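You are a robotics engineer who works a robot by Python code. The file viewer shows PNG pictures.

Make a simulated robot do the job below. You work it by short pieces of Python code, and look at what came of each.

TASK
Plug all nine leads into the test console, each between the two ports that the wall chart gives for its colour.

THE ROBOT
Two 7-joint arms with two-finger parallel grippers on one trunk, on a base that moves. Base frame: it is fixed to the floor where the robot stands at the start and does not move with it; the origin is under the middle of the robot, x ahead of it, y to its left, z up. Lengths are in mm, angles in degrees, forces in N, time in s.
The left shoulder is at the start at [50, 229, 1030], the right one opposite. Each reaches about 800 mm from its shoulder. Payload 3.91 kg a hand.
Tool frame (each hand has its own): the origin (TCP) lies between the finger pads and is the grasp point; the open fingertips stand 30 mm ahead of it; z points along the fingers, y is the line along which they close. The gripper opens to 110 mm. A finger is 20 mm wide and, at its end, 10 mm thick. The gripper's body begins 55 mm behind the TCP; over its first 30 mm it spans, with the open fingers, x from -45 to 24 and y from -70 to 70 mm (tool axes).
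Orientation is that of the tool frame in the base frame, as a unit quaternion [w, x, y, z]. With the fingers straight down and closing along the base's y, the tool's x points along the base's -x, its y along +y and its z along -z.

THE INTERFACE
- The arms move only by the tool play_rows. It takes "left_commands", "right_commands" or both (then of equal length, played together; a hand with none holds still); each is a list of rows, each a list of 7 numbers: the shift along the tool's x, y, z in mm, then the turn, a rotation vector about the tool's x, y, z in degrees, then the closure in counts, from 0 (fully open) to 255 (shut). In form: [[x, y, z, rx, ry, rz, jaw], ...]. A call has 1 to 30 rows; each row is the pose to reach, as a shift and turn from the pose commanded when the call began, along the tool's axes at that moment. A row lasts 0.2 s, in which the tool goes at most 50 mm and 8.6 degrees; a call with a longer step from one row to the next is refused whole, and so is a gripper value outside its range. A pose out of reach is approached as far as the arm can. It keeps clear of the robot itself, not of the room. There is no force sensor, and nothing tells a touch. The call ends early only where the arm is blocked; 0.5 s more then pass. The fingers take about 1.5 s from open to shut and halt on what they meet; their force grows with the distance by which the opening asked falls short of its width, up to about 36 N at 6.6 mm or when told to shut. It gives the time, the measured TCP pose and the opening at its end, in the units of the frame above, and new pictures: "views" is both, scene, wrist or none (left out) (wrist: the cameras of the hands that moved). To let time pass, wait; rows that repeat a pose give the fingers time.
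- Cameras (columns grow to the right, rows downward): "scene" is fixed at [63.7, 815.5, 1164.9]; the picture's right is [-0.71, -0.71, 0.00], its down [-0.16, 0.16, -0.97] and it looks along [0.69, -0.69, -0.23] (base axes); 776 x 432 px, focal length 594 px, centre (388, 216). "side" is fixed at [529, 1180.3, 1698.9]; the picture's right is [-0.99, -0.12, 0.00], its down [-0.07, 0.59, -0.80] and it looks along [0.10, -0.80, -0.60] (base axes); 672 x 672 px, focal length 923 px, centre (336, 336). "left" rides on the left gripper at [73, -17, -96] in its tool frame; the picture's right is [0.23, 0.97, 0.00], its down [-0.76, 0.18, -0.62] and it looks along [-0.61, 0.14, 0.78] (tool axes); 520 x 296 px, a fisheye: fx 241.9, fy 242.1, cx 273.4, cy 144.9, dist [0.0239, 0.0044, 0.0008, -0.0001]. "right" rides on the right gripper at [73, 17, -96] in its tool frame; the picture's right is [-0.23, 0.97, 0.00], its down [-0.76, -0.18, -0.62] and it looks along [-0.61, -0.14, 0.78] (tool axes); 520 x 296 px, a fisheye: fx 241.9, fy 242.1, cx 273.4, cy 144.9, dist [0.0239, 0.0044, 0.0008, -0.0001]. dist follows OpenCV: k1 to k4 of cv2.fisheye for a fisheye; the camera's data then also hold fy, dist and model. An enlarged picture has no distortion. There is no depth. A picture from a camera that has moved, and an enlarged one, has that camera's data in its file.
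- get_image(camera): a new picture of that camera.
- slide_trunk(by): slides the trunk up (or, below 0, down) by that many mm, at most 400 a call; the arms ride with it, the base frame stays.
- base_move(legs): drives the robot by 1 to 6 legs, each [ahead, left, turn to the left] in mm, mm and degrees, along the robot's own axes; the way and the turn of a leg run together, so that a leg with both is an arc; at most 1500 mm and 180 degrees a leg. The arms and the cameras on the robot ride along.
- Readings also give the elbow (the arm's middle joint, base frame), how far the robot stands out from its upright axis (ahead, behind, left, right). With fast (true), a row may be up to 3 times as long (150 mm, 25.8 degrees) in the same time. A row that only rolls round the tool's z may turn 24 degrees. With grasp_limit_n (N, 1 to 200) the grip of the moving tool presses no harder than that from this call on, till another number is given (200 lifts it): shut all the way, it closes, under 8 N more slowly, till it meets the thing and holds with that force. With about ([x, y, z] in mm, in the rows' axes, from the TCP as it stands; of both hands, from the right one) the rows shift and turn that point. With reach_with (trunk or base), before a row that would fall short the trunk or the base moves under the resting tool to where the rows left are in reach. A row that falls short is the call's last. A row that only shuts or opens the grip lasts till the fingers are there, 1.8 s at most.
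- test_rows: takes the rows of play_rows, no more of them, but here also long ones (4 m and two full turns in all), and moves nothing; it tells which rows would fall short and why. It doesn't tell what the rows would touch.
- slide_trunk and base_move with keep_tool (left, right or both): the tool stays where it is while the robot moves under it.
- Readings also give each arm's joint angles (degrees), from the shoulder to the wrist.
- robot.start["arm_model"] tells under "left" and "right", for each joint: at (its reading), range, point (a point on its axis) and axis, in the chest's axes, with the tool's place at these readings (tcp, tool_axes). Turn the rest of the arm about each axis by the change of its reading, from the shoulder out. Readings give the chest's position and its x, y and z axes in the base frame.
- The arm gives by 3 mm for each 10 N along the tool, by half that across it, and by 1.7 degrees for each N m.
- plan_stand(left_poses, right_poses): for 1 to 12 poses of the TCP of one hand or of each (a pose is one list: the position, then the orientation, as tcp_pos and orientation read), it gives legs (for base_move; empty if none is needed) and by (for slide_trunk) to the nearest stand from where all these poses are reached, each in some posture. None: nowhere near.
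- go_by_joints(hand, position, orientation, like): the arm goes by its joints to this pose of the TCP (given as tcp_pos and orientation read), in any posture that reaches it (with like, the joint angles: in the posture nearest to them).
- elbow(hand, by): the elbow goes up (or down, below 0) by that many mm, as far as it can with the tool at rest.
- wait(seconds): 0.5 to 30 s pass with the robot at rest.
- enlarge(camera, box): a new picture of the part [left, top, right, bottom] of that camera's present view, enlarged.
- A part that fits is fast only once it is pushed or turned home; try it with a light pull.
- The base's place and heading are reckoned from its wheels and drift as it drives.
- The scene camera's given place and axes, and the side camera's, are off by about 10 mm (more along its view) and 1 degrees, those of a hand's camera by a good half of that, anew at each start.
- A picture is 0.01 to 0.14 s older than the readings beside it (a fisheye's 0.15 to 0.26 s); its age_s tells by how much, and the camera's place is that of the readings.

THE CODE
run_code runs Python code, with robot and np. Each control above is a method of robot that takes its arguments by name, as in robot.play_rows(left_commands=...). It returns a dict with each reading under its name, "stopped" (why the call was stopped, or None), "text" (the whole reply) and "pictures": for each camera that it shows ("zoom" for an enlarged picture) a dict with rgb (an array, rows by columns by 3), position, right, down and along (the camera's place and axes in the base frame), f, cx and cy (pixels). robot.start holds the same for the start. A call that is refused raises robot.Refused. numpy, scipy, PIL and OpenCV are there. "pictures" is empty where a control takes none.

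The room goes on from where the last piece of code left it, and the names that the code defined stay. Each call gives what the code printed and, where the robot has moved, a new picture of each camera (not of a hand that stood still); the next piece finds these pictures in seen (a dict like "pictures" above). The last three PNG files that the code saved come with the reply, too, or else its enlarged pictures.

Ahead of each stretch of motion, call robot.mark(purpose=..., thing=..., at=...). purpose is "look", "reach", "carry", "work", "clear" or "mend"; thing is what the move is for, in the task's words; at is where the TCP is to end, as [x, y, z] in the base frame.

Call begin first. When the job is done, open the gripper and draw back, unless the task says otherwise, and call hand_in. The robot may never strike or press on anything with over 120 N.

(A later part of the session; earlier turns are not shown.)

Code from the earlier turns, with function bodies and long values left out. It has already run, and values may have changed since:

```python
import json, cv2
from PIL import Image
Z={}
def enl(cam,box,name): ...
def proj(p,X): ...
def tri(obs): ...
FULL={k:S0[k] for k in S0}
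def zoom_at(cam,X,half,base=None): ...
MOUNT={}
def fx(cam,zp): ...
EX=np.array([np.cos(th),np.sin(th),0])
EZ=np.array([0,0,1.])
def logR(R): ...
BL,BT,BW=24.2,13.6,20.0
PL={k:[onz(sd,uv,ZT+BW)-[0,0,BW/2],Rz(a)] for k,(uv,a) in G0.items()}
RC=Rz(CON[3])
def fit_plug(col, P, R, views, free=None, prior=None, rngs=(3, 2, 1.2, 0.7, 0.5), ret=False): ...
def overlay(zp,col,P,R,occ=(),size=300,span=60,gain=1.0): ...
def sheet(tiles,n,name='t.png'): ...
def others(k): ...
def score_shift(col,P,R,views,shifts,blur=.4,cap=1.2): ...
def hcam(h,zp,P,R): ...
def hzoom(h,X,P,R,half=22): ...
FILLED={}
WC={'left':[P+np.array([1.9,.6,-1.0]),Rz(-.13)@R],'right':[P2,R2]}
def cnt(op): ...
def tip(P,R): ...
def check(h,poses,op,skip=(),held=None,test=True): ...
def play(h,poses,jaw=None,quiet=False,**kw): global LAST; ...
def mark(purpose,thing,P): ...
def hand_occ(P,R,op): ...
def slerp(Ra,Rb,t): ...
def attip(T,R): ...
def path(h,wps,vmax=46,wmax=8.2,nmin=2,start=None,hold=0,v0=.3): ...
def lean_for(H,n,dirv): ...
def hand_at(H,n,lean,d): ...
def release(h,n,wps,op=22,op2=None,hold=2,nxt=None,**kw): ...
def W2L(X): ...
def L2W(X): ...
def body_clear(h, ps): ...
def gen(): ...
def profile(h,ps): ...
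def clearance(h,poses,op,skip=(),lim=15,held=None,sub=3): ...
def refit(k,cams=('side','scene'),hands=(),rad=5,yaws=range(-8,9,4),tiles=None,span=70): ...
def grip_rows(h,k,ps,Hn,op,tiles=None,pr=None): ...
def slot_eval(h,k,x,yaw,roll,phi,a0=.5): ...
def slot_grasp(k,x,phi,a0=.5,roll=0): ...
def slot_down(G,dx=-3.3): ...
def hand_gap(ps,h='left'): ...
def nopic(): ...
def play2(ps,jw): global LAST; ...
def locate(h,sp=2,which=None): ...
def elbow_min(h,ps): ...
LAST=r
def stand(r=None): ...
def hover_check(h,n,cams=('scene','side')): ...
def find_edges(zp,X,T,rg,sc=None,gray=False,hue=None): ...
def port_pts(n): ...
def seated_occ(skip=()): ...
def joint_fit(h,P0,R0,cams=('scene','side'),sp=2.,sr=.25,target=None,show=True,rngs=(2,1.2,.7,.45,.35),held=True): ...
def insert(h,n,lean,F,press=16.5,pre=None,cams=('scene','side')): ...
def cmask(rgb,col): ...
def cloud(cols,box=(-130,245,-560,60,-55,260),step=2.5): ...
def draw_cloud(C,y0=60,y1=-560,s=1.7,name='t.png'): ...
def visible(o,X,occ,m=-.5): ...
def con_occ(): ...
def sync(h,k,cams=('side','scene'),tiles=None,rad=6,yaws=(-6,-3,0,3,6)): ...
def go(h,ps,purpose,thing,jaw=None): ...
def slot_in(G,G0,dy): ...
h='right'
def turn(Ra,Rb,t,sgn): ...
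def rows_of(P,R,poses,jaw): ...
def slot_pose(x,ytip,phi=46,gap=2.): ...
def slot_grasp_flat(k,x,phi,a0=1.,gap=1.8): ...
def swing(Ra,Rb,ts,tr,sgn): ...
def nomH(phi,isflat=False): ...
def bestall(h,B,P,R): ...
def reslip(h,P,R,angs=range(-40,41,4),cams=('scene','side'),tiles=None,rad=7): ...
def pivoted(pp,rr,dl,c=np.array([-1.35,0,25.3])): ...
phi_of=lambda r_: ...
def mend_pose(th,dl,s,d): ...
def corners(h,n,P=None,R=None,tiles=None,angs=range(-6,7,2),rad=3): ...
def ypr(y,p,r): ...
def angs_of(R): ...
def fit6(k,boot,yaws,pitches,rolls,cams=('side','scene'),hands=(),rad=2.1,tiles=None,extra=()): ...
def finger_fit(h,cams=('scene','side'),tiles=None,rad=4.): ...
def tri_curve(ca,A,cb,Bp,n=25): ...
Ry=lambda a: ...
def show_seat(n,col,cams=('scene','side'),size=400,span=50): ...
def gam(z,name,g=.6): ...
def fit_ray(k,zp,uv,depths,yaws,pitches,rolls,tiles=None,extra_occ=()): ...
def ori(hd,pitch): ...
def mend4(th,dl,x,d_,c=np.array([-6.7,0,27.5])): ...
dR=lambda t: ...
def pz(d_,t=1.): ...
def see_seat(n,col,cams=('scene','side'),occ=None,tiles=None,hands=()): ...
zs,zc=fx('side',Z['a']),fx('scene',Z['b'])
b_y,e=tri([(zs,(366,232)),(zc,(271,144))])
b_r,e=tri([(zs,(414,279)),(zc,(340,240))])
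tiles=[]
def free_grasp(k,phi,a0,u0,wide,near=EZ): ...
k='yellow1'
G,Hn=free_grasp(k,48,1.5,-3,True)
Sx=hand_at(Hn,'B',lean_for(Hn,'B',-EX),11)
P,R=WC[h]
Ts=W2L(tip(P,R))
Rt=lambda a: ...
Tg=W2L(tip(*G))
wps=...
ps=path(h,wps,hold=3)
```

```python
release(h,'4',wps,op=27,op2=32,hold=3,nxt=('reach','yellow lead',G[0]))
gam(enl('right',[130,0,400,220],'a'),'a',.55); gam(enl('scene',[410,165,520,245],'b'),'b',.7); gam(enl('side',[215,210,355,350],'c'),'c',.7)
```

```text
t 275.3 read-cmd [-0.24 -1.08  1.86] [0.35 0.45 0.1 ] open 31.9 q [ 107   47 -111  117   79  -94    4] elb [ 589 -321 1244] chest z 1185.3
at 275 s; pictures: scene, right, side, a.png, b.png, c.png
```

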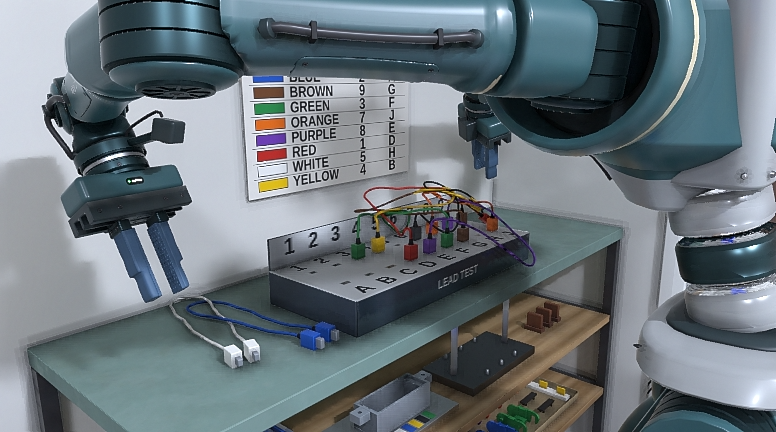

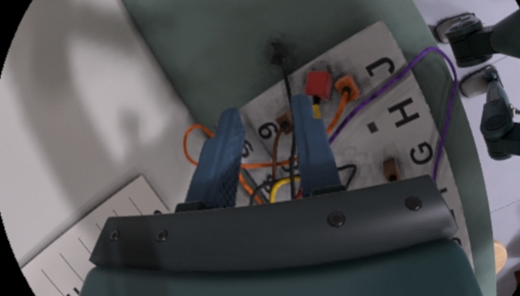

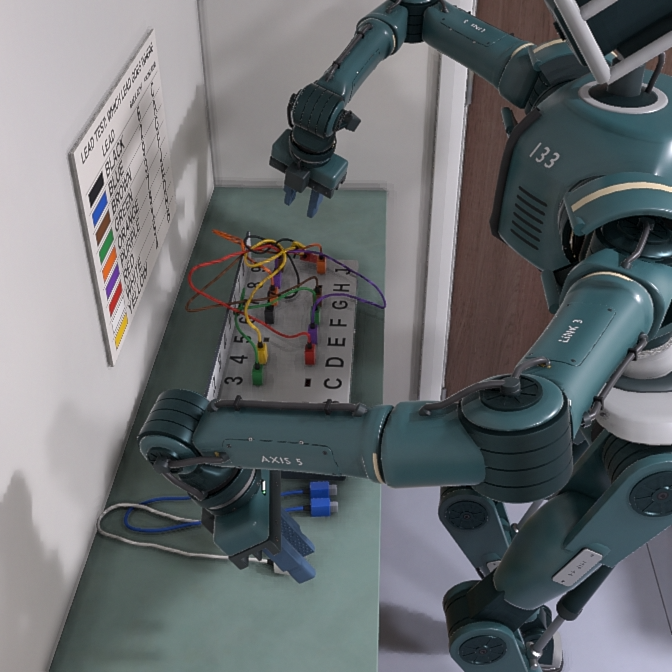

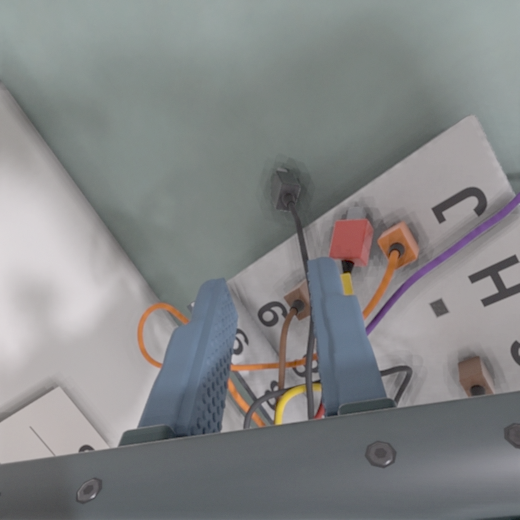

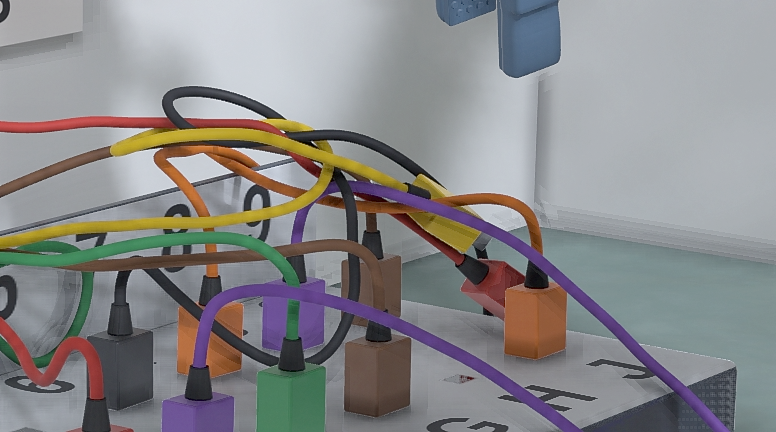

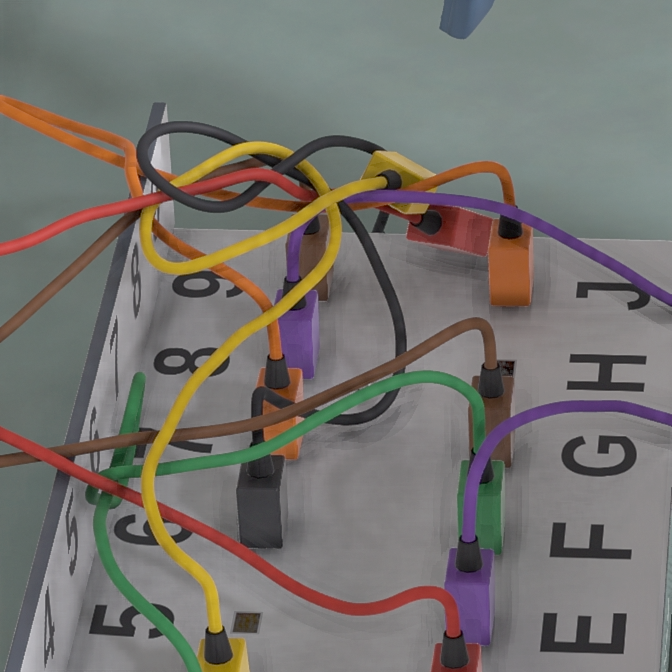

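```python
ZA,ZB,ZC=Z['a'],Z['b'],Z['c']
F=joint_fit(h,*WC[h],held=False,show=False,rngs=(3,2,1.2,.7,.45,.35)); WC[h]=[F['P'],F['R']]
zh,zc,zs=hcam(h,ZA,*WC[h]),fx('scene',ZB),fx('side',ZC)
tiles=[]; see_seat('4','yellow',tiles=tiles); see_seat('D','red'); see_seat('6','black'); see_seat('3','green')
b_y,e=tri([(zs,(383,181)),(zc,(409,188))]); print(W2L(b_y),e)
fit6('yellow1',b_y,range(-114,-85,7),range(20,41,10),range(96,133,12),rad=1.4,tiles=tiles); sheet([cv2.resize(t,(400,400)) for t in tiles],4)
STR={}
STR['K1']=[X for X,e in tri_curve(zc,[(330,136),(355,138),(385,148),(410,163),(435,182),(484,250),(487,300)],zh,[(292,207),(302,245),(310,290),(311,340),(310,410),(308,450)])]
STR['orange']=[X for X,e in tri_curve(zs,[(505,195),(490,170),(465,170),(440,180),(415,190),(380,200),(340,208)],zc,[(535,255),(530,220),(515,202),(490,198),(460,205),(420,210),(380,208),(340,203),(300,195)])]
STR['purple']=[X for X,e in tri_curve(zs,[(330,203),(360,198),(400,198),(440,202),(480,208),(520,215)],zc,[(310,200),(330,188),(360,186),(400,195),(440,208),(480,226),(520,250),(560,280)])]
for k_,v in STR.items(): print(k_,np.round(W2L(np.array(v))).astype(int).tolist())
```

```text
blobs H 0.01 edges 9:2/0.12 G:2/0.15 J:2/0.10
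hand-cmd [-1.86  0.22  2.99] [ 0.09  0.12 -0.03] slip 
4 yellow nose [ -0.16   0.11 -10.03] axis [-0.05  0.   -1.  ] score 0.78 rms 0.14 n 124
D red nose [ 0.04  0.04 -9.55] axis [-0.01  0.03 -1.  ] score 0.86 rms 0.12 n 150
6 black nose [-0.06  0.09 -9.96] axis [ 0.  0. -1.] score 0.77 rms 0.15 n 142
3 green nose [  0.13  -0.09 -10.  ] axis [ 0.01  0.   -1.  ] score 0.77 rms 0.12 n 152
[  41.22 -371.42   56.8 ] [0.5, 0.5]
yellow1 [  37.61 -387.98   45.56] ypr [-98.1  29.9 111.6] low 85.5 score 0.71 rms 0.17 n 111
K1 [[65, -357, 75], [60, -365, 74], [54, -375, 69], [50, -385, 63], [46, -396, 55], [44, -427, 24], [50, -439, 2]]
orange [[2, -392, 40], [7, -399, 45], [15, -381, 55], [23, -379, 53], [31, -375, 51], [43, -370, 50], [55, -364, 50]]
purple [[58, -353, 58], [48, -356, 59], [35, -361, 56], [22, -363, 54], [9, -370, 48], [-2, -402, 26]]
at 275 s; pictures: t.png
```

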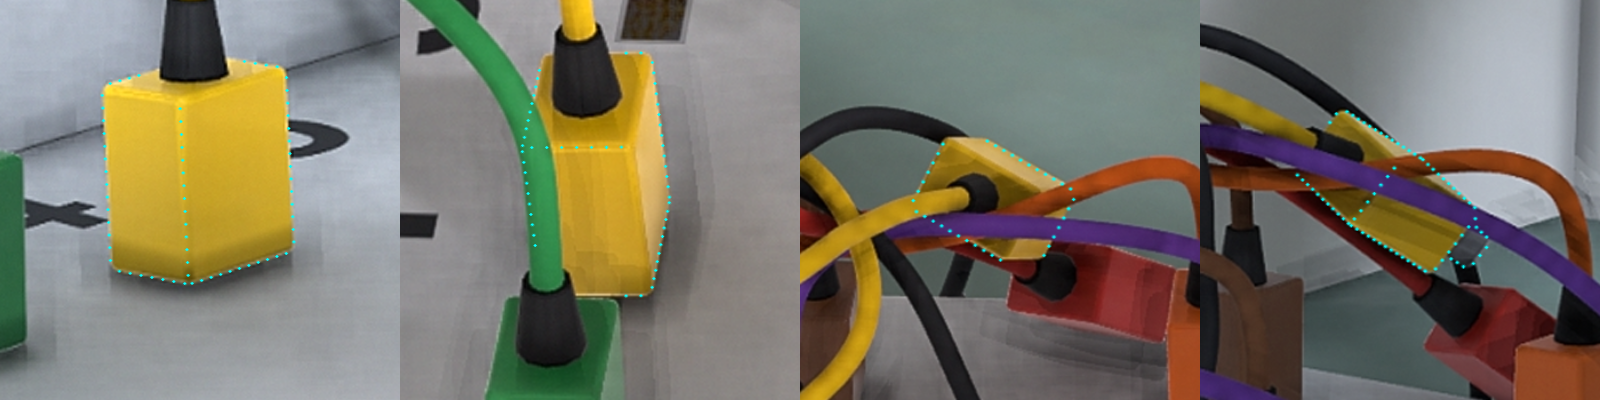

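```python
k='yellow1'; G,Hn=free_grasp(k,48,1.5,-3,True); P_,R_=PL[k]; up=R_[:,1]*np.sign(R_[2,1]); Fp=np.stack([R_[:,0],G[1][:,1],up],1)
print(RC.T@Fp)
gam(hzoom(h,P_,*WC[h],50),'a',.55)
for k_,v in STR.items(): print(k_,'plug frame (a, side, up)',np.round((np.array(v)-P_)@Fp).astype(int).tolist(),'\n   tool',np.round((np.array(v)-G[0])@G[1]).astype(int).tolist())
print('red1',(PL['red1'][0]-P_)@Fp,'red boot',(PL['red1'][0]-21*PL['red1'][1][:,0]-P_)@Fp)
gam(enl('side',[278,228,322,272],'b'),'b',.7); gam(enl('scene',[455,183,500,222],'c'),'c',.7)
```

```text
[[-0.18 -0.87 -0.46]
 [-0.85  0.37 -0.38]
 [-0.5  -0.32  0.81]]
K1 plug frame (a, side, up) [[-46, -22, 0], [-37, -20, 4], [-26, -17, 7], [-13, -15, 7], [1, -14, 7], [43, -14, -5], [63, -16, -21]] 
   tool [[-30, -22, -7], [-21, -20, -3], [-11, -17, 3], [-2, -15, 12], [7, -14, 23], [26, -14, 62], [28, -16, 88]]
orange plug frame (a, side, up) [[13, 32, 13], [15, 22, 18], [-6, 19, 16], [-8, 14, 9], [-12, 9, 2], [-18, 1, -6], [-26, -8, -14]] 
   tool [[19, 32, 28], [24, 22, 26], [9, 19, 12], [2, 14, 15], [-5, 9, 16], [-15, 1, 17], [-26, -8, 17]]
purple plug frame (a, side, up) [[-39, -9, -12], [-36, -1, -6], [-28, 9, 0], [-22, 21, 4], [-11, 31, 8], [29, 36, 7]] 
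   tool [[-34, -9, 6], [-27, -1, 4], [-18, 9, 6], [-10, 21, 7], [0, 31, 13], [26, 36, 43]]
red1 [36.65 13.71 -9.81] red boot [ 16.35   8.32 -10.13]
at 275 s; pictures: a.png, b.png, c.png
```

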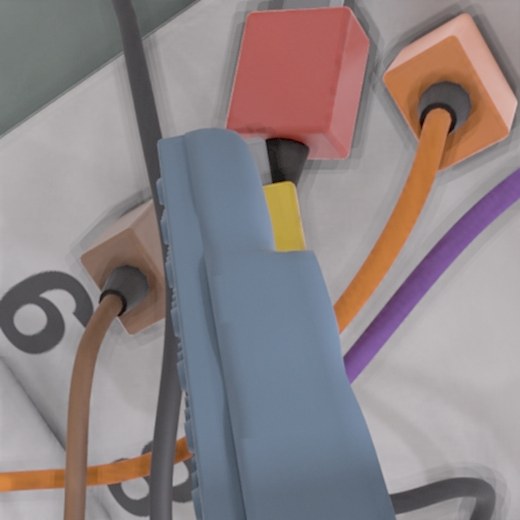

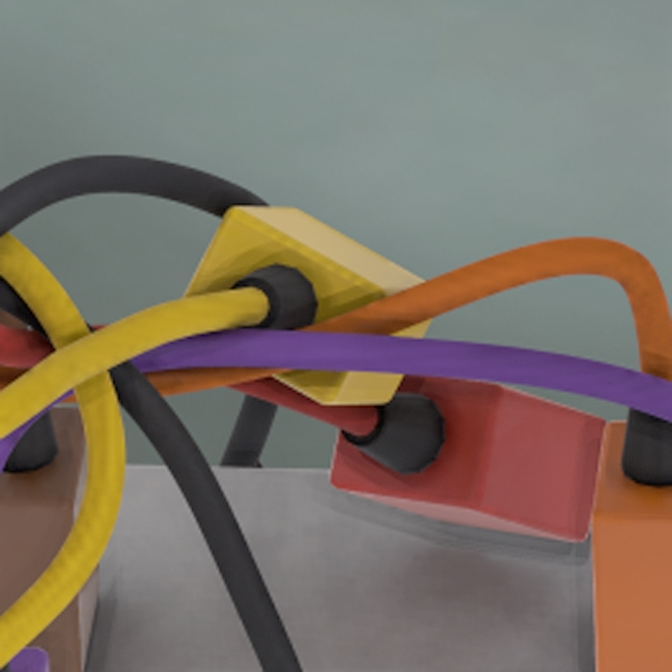

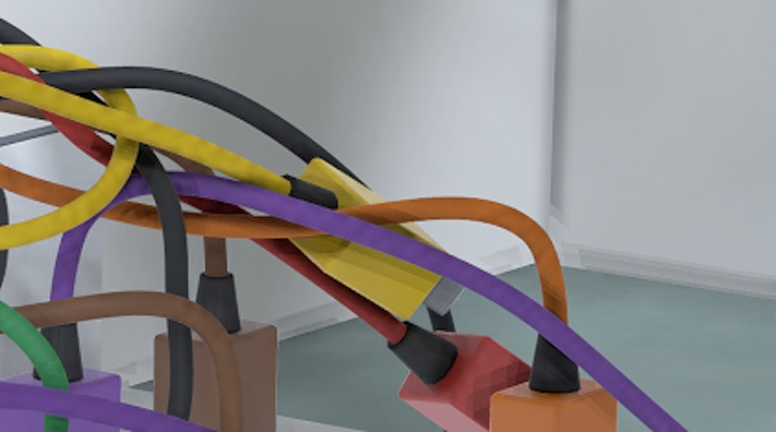

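```python
pre=(G[0]+Fp@[12,0,22],G[1]); ps=path(h,[(G[0]+Fp@[22,0,38],G[1]),pre],vmax=22,hold=3); print(clearance(h,ps+[G],24,lim=12))
go(h,ps,'reach','yellow lead',jaw=cnt(24))
def see6(k,h,cams=('side','scene'),tiles=None,rad=3.5,prior=(3,3,3,4,4,4)):
    """refit a plug in free air from the fixed cameras, then set the hand's place from its own camera's view of it"""
    col=k[:-1]; P_,R_=PL[k]; occ=others(k)+con_occ()+seated_occ()+hand_occ(*WC[h],LAST[h+'_opening']); g=np.arange(-rad,rad+.01,.7); sh=np.array([[a,b,c] for a in g for b in g for c in g])
    if cams:
        V=[(fx(c,zoom_at(c,P_,56,fx(c,FULL[c]))),occ) for c in cams]; s=score_shift(col,P_,R_,V,sh)
        p_,r_,inf=fit_plug(col,P_+sh[s.argmax()],R_,V,prior=list(prior),rngs=(1.2,.8,.5)); print(k,'moved',RC.T@(p_-P_),np.degrees(logR(R_.T@r_)),'score %.2f rms %.2f n %d'%(s.max(),inf['rms'],inf['n']))
        if tiles is not None: tiles+=[overlay(v[0],col,p_,r_,occ,400,span=70,gain=1.5) for v in V]
    else: p_,r_=P_,R_
    zp=hzoom(h,p_,*WC[h],50); V=[(zp,occ)]; s=score_shift(col,p_,r_,V,sh); p2,r2,inf=fit_plug(col,p_+sh[s.argmax()],r_,V,prior=[3,3,3,3,3,3],rngs=(1,.7,.5))
    print('  hand sees it off by (tool axes)',WC[h][1].T@(p2-p_),np.degrees(logR(r_.T@r2)),'score %.2f rms %.2f n %d'%(s.max(),inf['rms'],inf['n']))
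    if tiles is not None: tiles.append(overlay(zp,col,p2,r2,occ,400,span=70,gain=1.8))
    return (p_,r_),(p2,r2)
tiles=[]; A1,A2=see6(k,h,tiles=tiles); d=finger_fit(h,tiles=tiles); sheet(tiles,3)
```

```text
{('finger', 'yellow1'): (2.0, 10), ('finger', 'yellow1n'): (6.8, 10), ('finger', 'plugJ'): (9.4, 10)}
t 277.4 read-cmd [ 2.6  -3.14 -1.1 ] [-0.09  0.22  0.14] open 23.8 q [ 101   45 -114  117   73  -90    8] elb [ 601 -311 1219] chest z 1184.3
yellow1 moved [-0.    0.54 -1.02] [-0.55 -0.42 -0.66] score 0.73 rms 0.17 n 111
  hand sees it off by (tool axes) [-0.28  1.77 -1.16] [-0.07 -0.32 -1.08] score 0.81 rms 0.13 n 37
fingers seen - cmd [ 1.82 -0.48 -2.01] score 77.0 of 161
at 277 s; pictures: scene, right, side, t.png
```

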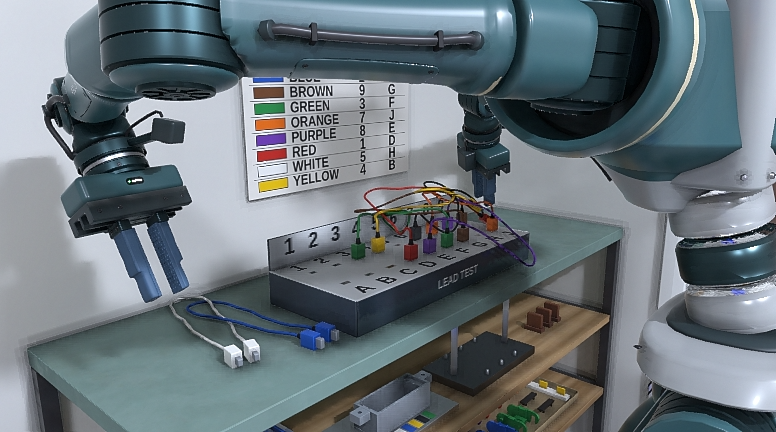

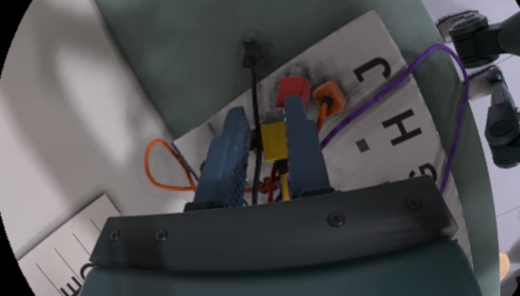

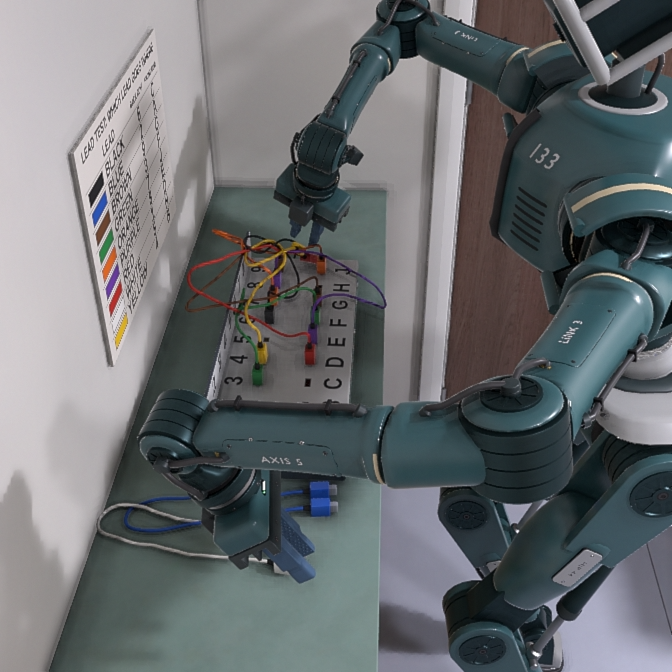

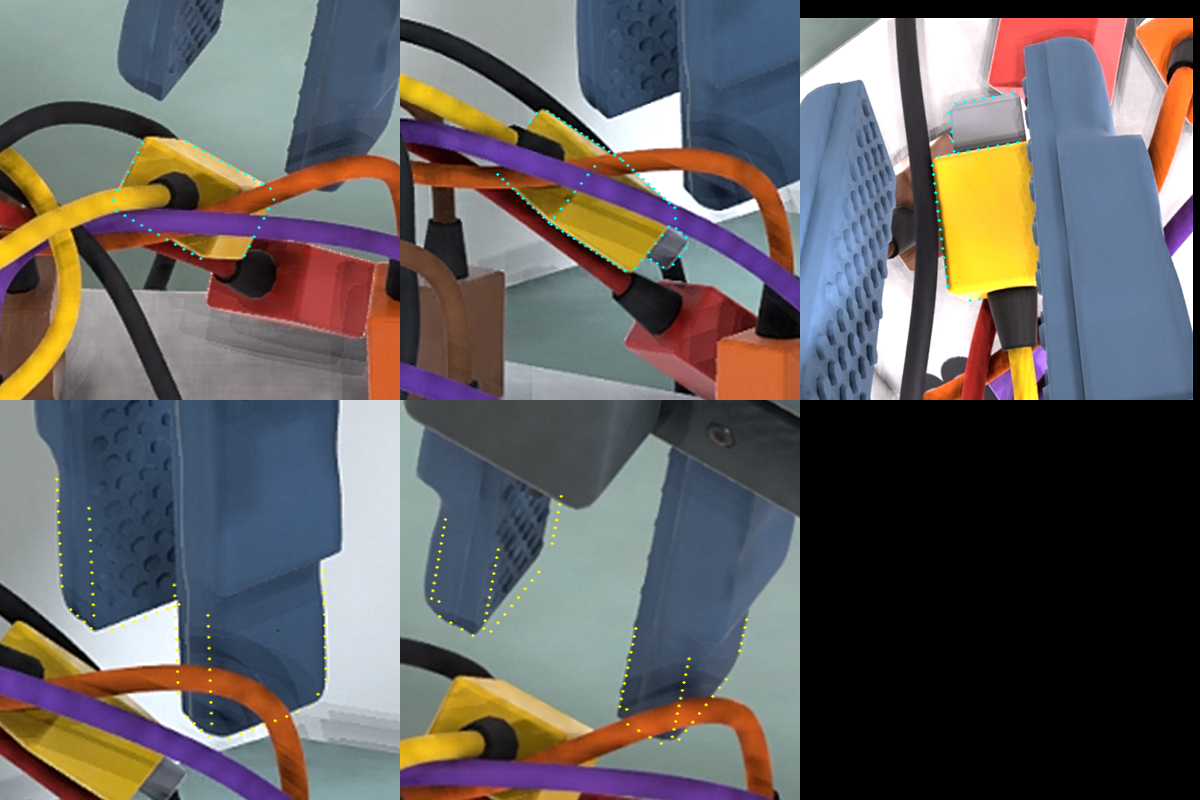

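```python
def fuse(h,e_cam,d_fix):
    """hand error: across the hand camera's view from that camera, along it from the fixed ones"""
    dv=WC[h][1]@MOUNT[h][1][:,2]; WC[h][0]=WC[h][0]-(e_cam-dv*(e_cam@dv))+dv*(d_fix@dv)*.8-dv*(e_cam@dv)*.2
fuse(h,A2[0]-A1[0],d); PL[k]=[A1[0],slerp(A1[1],A2[1],.5)]
G,Hn=free_grasp(k,48,1.5,-3,True)
ps=[(G[0]+Fp@[a,0,u],G[1]) for a,u in((11.5,20),(10,16),(8,11.5),(5.5,7),(3,3.3),(1,1),(0,0),(0,0),(0,0))]
mark('reach','yellow lead',G[0]); play(h,ps)
tiles=[]; A1,A2=see6(k,h,tiles=tiles,rad=5.6); sheet(tiles,3)
```

```text
t 279.3 read-cmd [-0.12 -2.27  0.38] [ 0.    0.17 -0.08] open 23.9 q [  99   42 -113  113   74  -88    9] elb [ 614 -294 1214] chest z 1184.3
yellow1 moved [-4.63  5.29  4.72] [-3.75 -0.02  1.25] score 0.61 rms 0.13 n 40
  hand sees it off by (tool axes) [-8.93 -0.71  3.78] [-2.12  1.23  0.36] score 0.53 rms 0.15 n 47
at 279 s; pictures: scene, right, side, t.png
```

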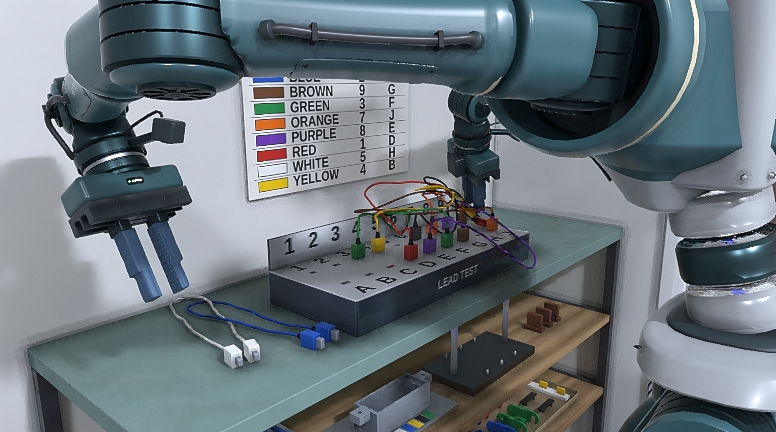

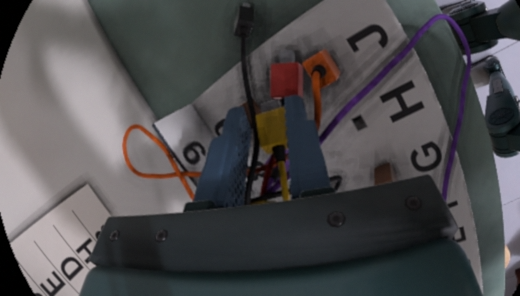

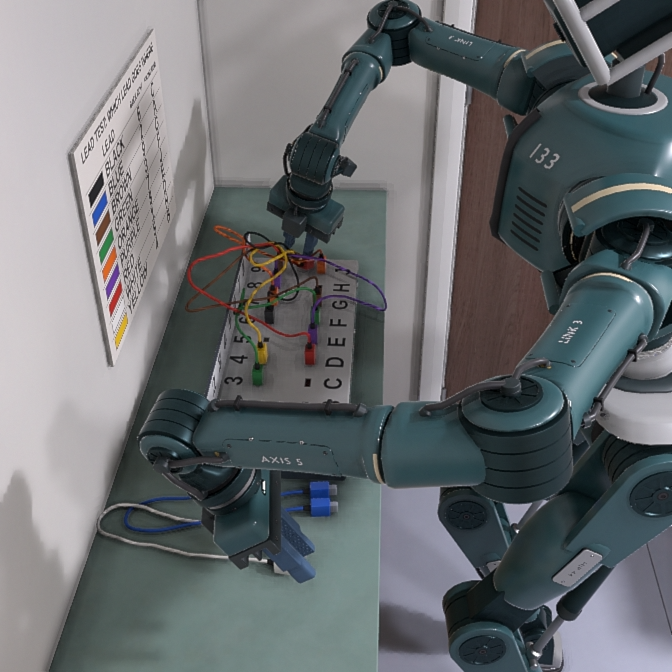

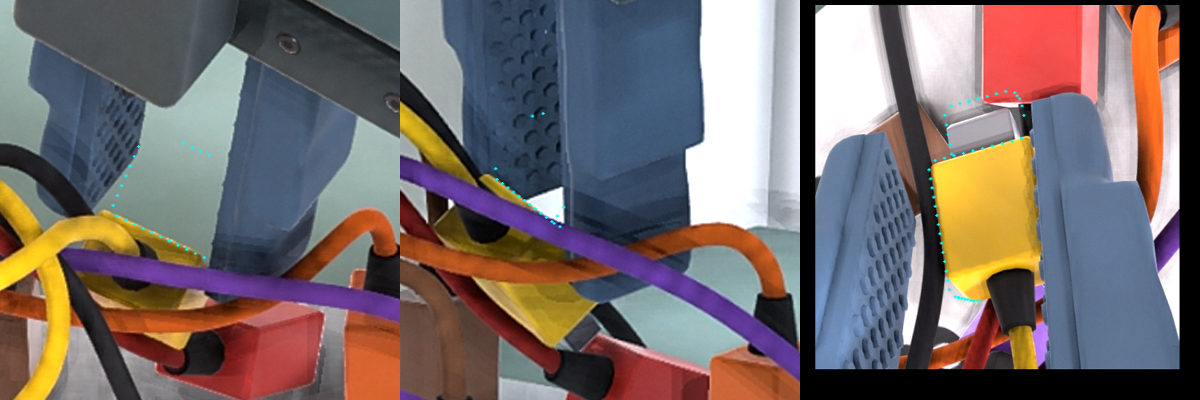

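```python
zs=fx('side',enl('side',[275,235,325,285],'a')); gam(Z['a'],'a',.65); zc=fx('scene',enl('scene',[450,188,500,232],'b')); gam(Z['b'],'b',.65)
zh=hzoom(h,PL[k][0],*WC[h],60); gam(zh,'c',.55)
```

```text
at 279 s; pictures: a.png, b.png, c.png
```

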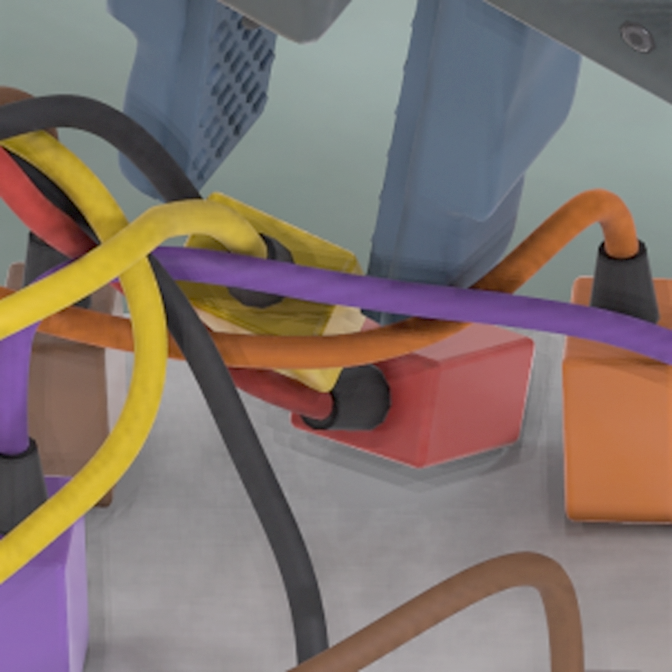

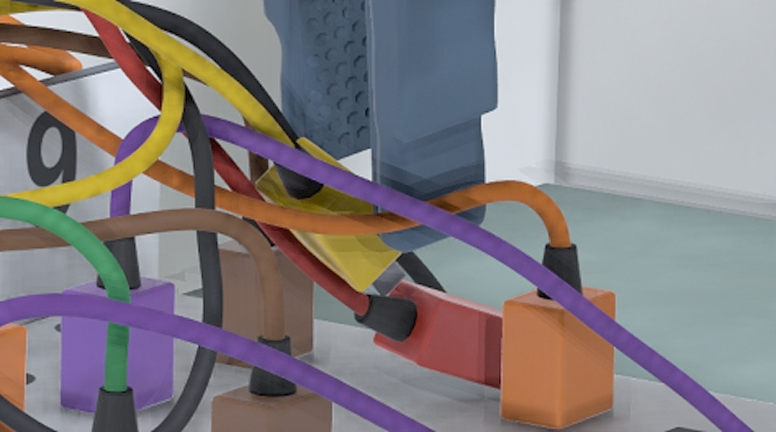

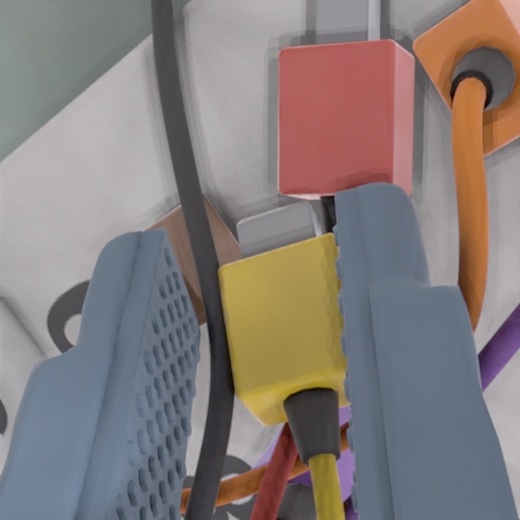

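```python
b_y,e=tri([(zs,(250,252)),(zc,(285,160)),(zh,(321,455))]); print(W2L(b_y),e); b_r,e=tri([(zs,(328,405)),(zc,(366,306))]); print(W2L(b_r),e)
tiles=[]; PL['red1']=[b_r+ypr(-122,20,90)[:,0]*21,ypr(-122,20,90)]
fit6('yellow1',b_y,range(-118,-85,8),range(36,61,6),range(96,133,9),rad=1.4,tiles=tiles,hands=(h,))
fit6('red1',b_r,range(-136,-109,6),range(6,31,6),range(72,109,9),rad=1.4,tiles=tiles,hands=(h,)); sheet([cv2.resize(t,(400,400)) for t in tiles],3)
P,R=WC[h]; P_,R_=PL[k]; up=R_[:,1]*np.sign(R_[2,1]); Fp=np.stack([R_[:,0],np.cross(R_[:,0],up)*np.sign(np.cross(R_[:,0],up)@R[:,1]),up],1); print('plug in tool',R.T@(P_-P),R.T@Fp)
STR['K1']=[X for X,e in tri_curve(zc,[(180,18),(215,40),(245,78),(270,112),(292,140),(410,255),(425,272),(440,290)],zh,[(150,-80),(163,30),(180,130),(200,230),(215,310),(221,380),(215,450),(203,520),(185,620)])]
for X in STR['K1']: print(np.round(W2L(X)),'plug frame',np.round((X-P_)@Fp),'tool',np.round((X-P)@R))
```

```text
[  42.86 -360.12   50.95] [0.8, 0.9, 0.5]
[  35.7  -378.89   18.61] [0.1, 0.1]
yellow1 [  42.76 -375.44   37.07] ypr [-88.   41.9 113.2] low 73.8 score 0.76 rms 0.17 n 153
red1 [  27.79 -397.5    10.59] ypr [-114.4   20.9   91. ] low 55.2 score 0.76 rms 0.14 n 169
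plug in tool [-13.24   2.27  30.39] [[ 0.48  0.09  0.87]
 [-0.06  1.   -0.07]
 [ 0.87  0.01 -0.49]]
[  63. -354.   76.] plug frame [-42. -23.   5.] tool [-32. -19.  -9.]
[  59. -358.   72.] plug frame [-36. -20.   7.] tool [-27. -16.  -5.]
[  56. -365.   64.] plug frame [-26. -17.   6.] tool [-22. -14.   4.]
[  54. -370.   56.] plug frame [-17. -14.   6.] tool [-18. -11.  13.]
[  52. -376.   50.] plug frame [ -9. -13.   5.] tool [-14. -10.  20.]
[  49. -414.   21.] plug frame [ 40. -12.  10.] tool [ 13. -12.  60.]
[  48. -419.   16.] plug frame [ 47. -12.  10.] tool [ 17. -13.  66.]
[  48. -425.   11.] plug frame [ 54. -12.  10.] tool [ 21. -14.  73.]
at 279 s; pictures: t.png
```

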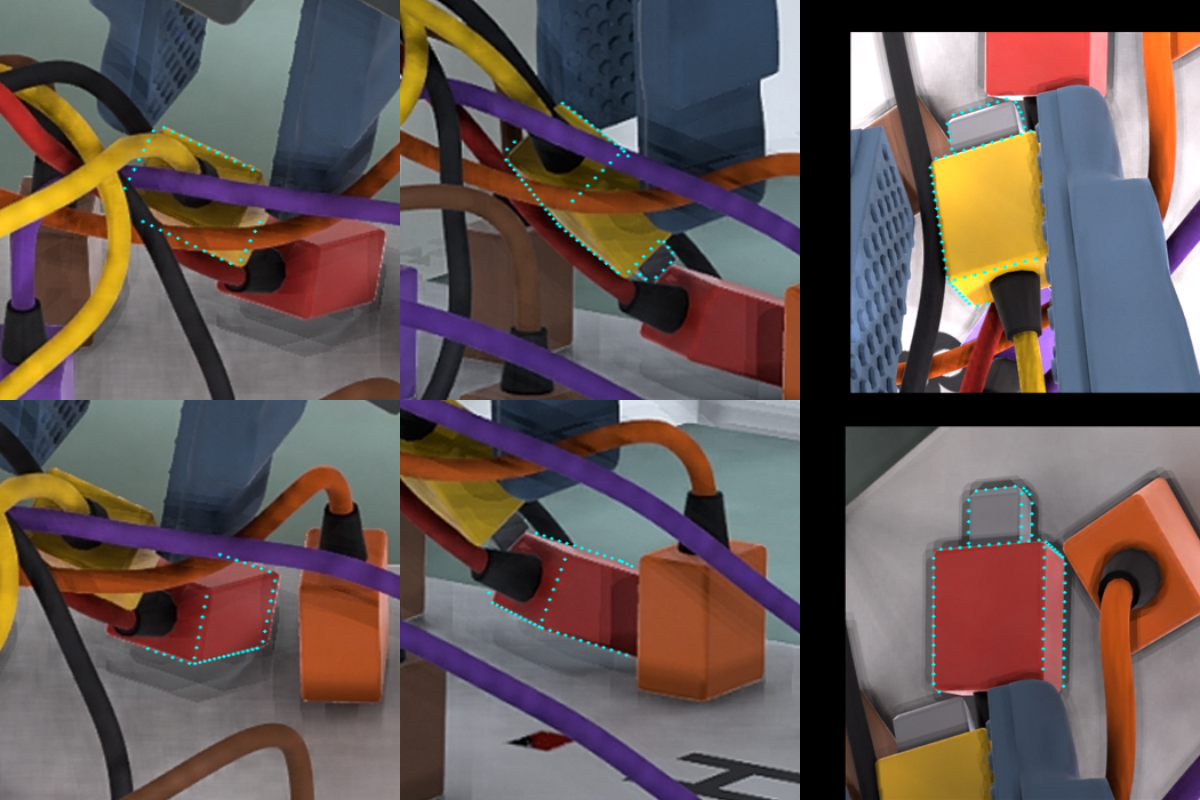

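```python
import inspect
for cam in ('side','scene'):
    print(cam, proj(fx(cam,FULL[cam]),np.array([PL['yellow1'][0],PL['red1'][0],PL['black1'][0]])))
r=robot.get_image(camera='side'); Image.fromarray(r['pictures']['side']['rgb']).save('a.png')
r=robot.get_image(camera='scene'); Image.fromarray(r['pictures']['scene']['rgb']).save('b.png')
r=robot.get_image(camera='right'); Image.fromarray(r['pictures']['right']['rgb']).resize((1040,592)).save('c.png')
```

```text
side [[294.58 256.57]
 [305.21 263.42]
 [290.95 263.13]]
scene [[468.97 209.6 ]
 [481.43 222.06]
 [486.67 234.53]]
at 279 s; pictures: a.png, b.png, c.png
```

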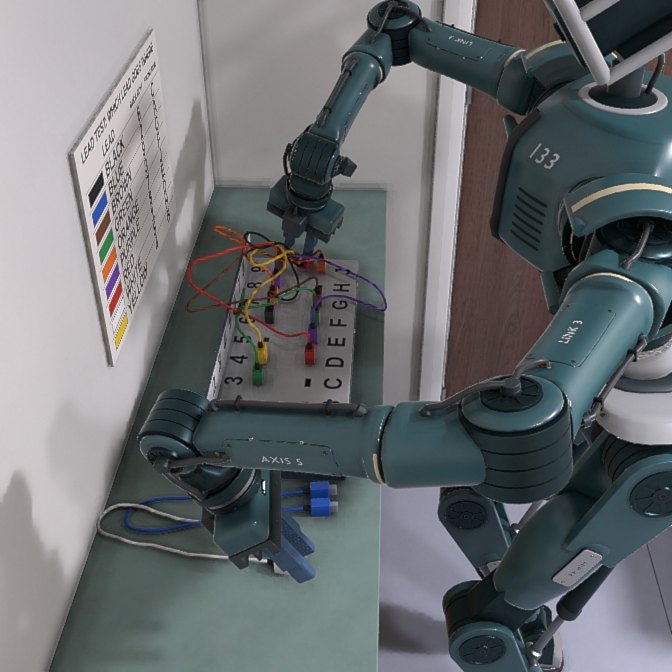

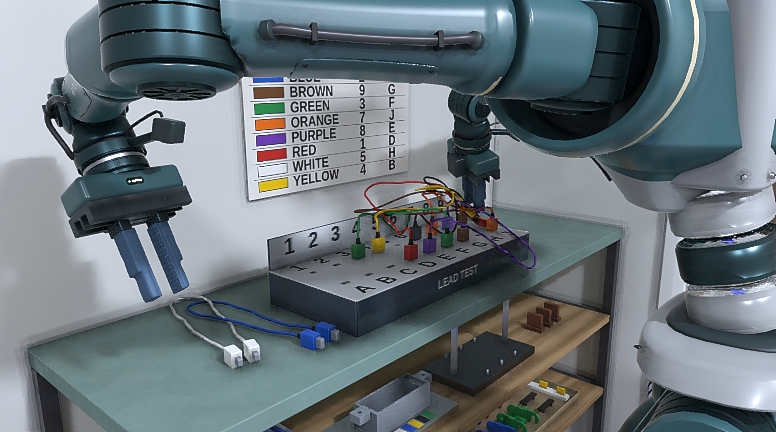

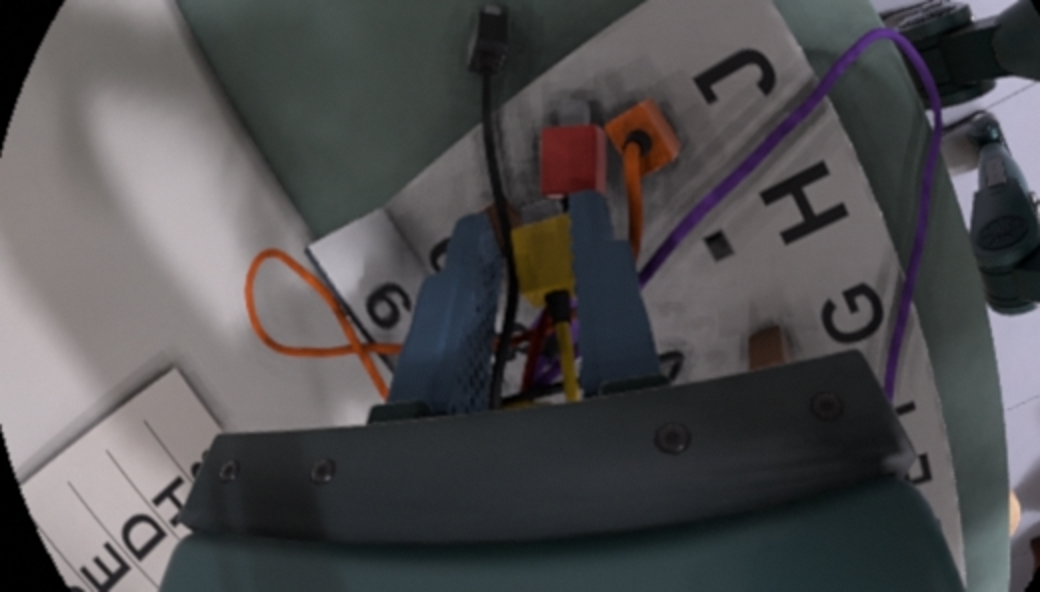

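```python
z1=enl('side',[225,205,337,317],'a'); gam(z1,'a',.7)
z2=enl('scene',[410,160,530,260],'b'); gam(z2,'b',.7)
z3=enl('right',[210,40,370,210],'c'); gam(z3,'c',.55)
```

```text
at 279 s; pictures: a.png, b.png, c.png
```

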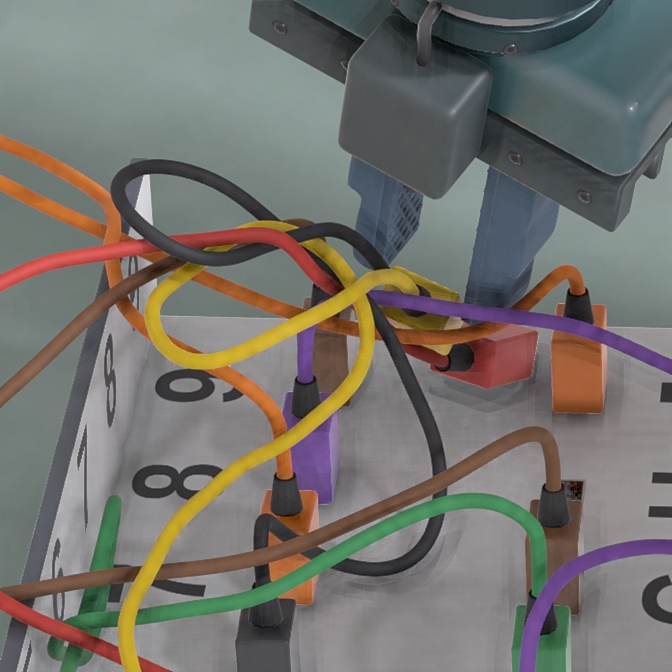

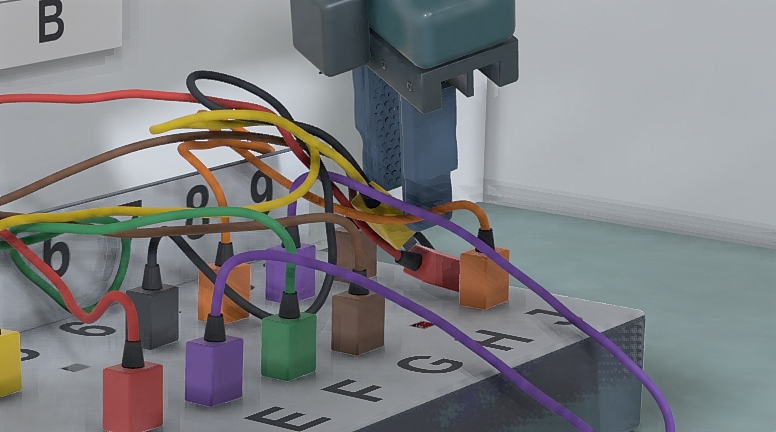

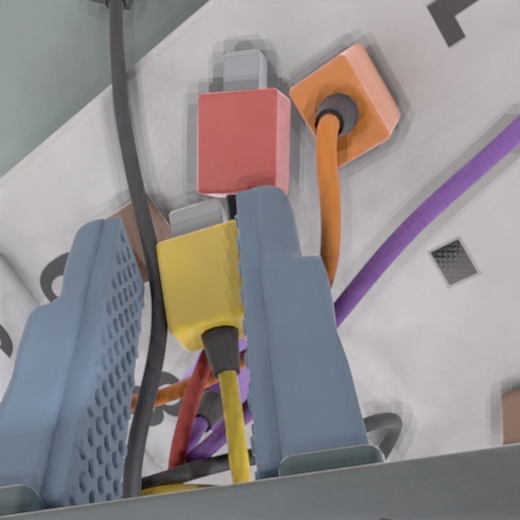

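```python
z1=enl('side',[268,228,324,284],'a'); gam(z1,'a',.6)
z2=enl('scene',[445,178,505,238],'b'); gam(z2,'b',.6)
z3=enl('right',[225,85,345,205],'c'); gam(z3,'c',.55)
print(z1['rgb'].shape,z2['rgb'].shape,z3['rgb'].shape)
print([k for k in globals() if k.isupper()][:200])
```

```text
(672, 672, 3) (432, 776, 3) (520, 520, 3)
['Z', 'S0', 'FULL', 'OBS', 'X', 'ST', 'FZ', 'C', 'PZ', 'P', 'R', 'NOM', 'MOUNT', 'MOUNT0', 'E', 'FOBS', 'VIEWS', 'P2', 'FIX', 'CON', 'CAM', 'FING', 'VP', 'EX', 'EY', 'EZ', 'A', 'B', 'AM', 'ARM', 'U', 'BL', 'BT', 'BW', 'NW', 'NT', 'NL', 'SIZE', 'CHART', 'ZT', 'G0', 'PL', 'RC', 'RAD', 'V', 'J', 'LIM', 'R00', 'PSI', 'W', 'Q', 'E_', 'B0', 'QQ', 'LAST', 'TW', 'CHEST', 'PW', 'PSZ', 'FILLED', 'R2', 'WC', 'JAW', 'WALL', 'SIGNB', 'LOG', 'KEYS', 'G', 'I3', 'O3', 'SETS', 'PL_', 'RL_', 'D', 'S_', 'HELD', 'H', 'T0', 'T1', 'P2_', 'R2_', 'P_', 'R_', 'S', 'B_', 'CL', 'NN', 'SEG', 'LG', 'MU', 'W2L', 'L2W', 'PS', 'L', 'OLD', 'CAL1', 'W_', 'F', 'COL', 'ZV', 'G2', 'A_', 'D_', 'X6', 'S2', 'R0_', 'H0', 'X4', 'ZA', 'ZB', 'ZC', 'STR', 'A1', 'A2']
at 279 s; pictures: a.png, b.png, c.png
```

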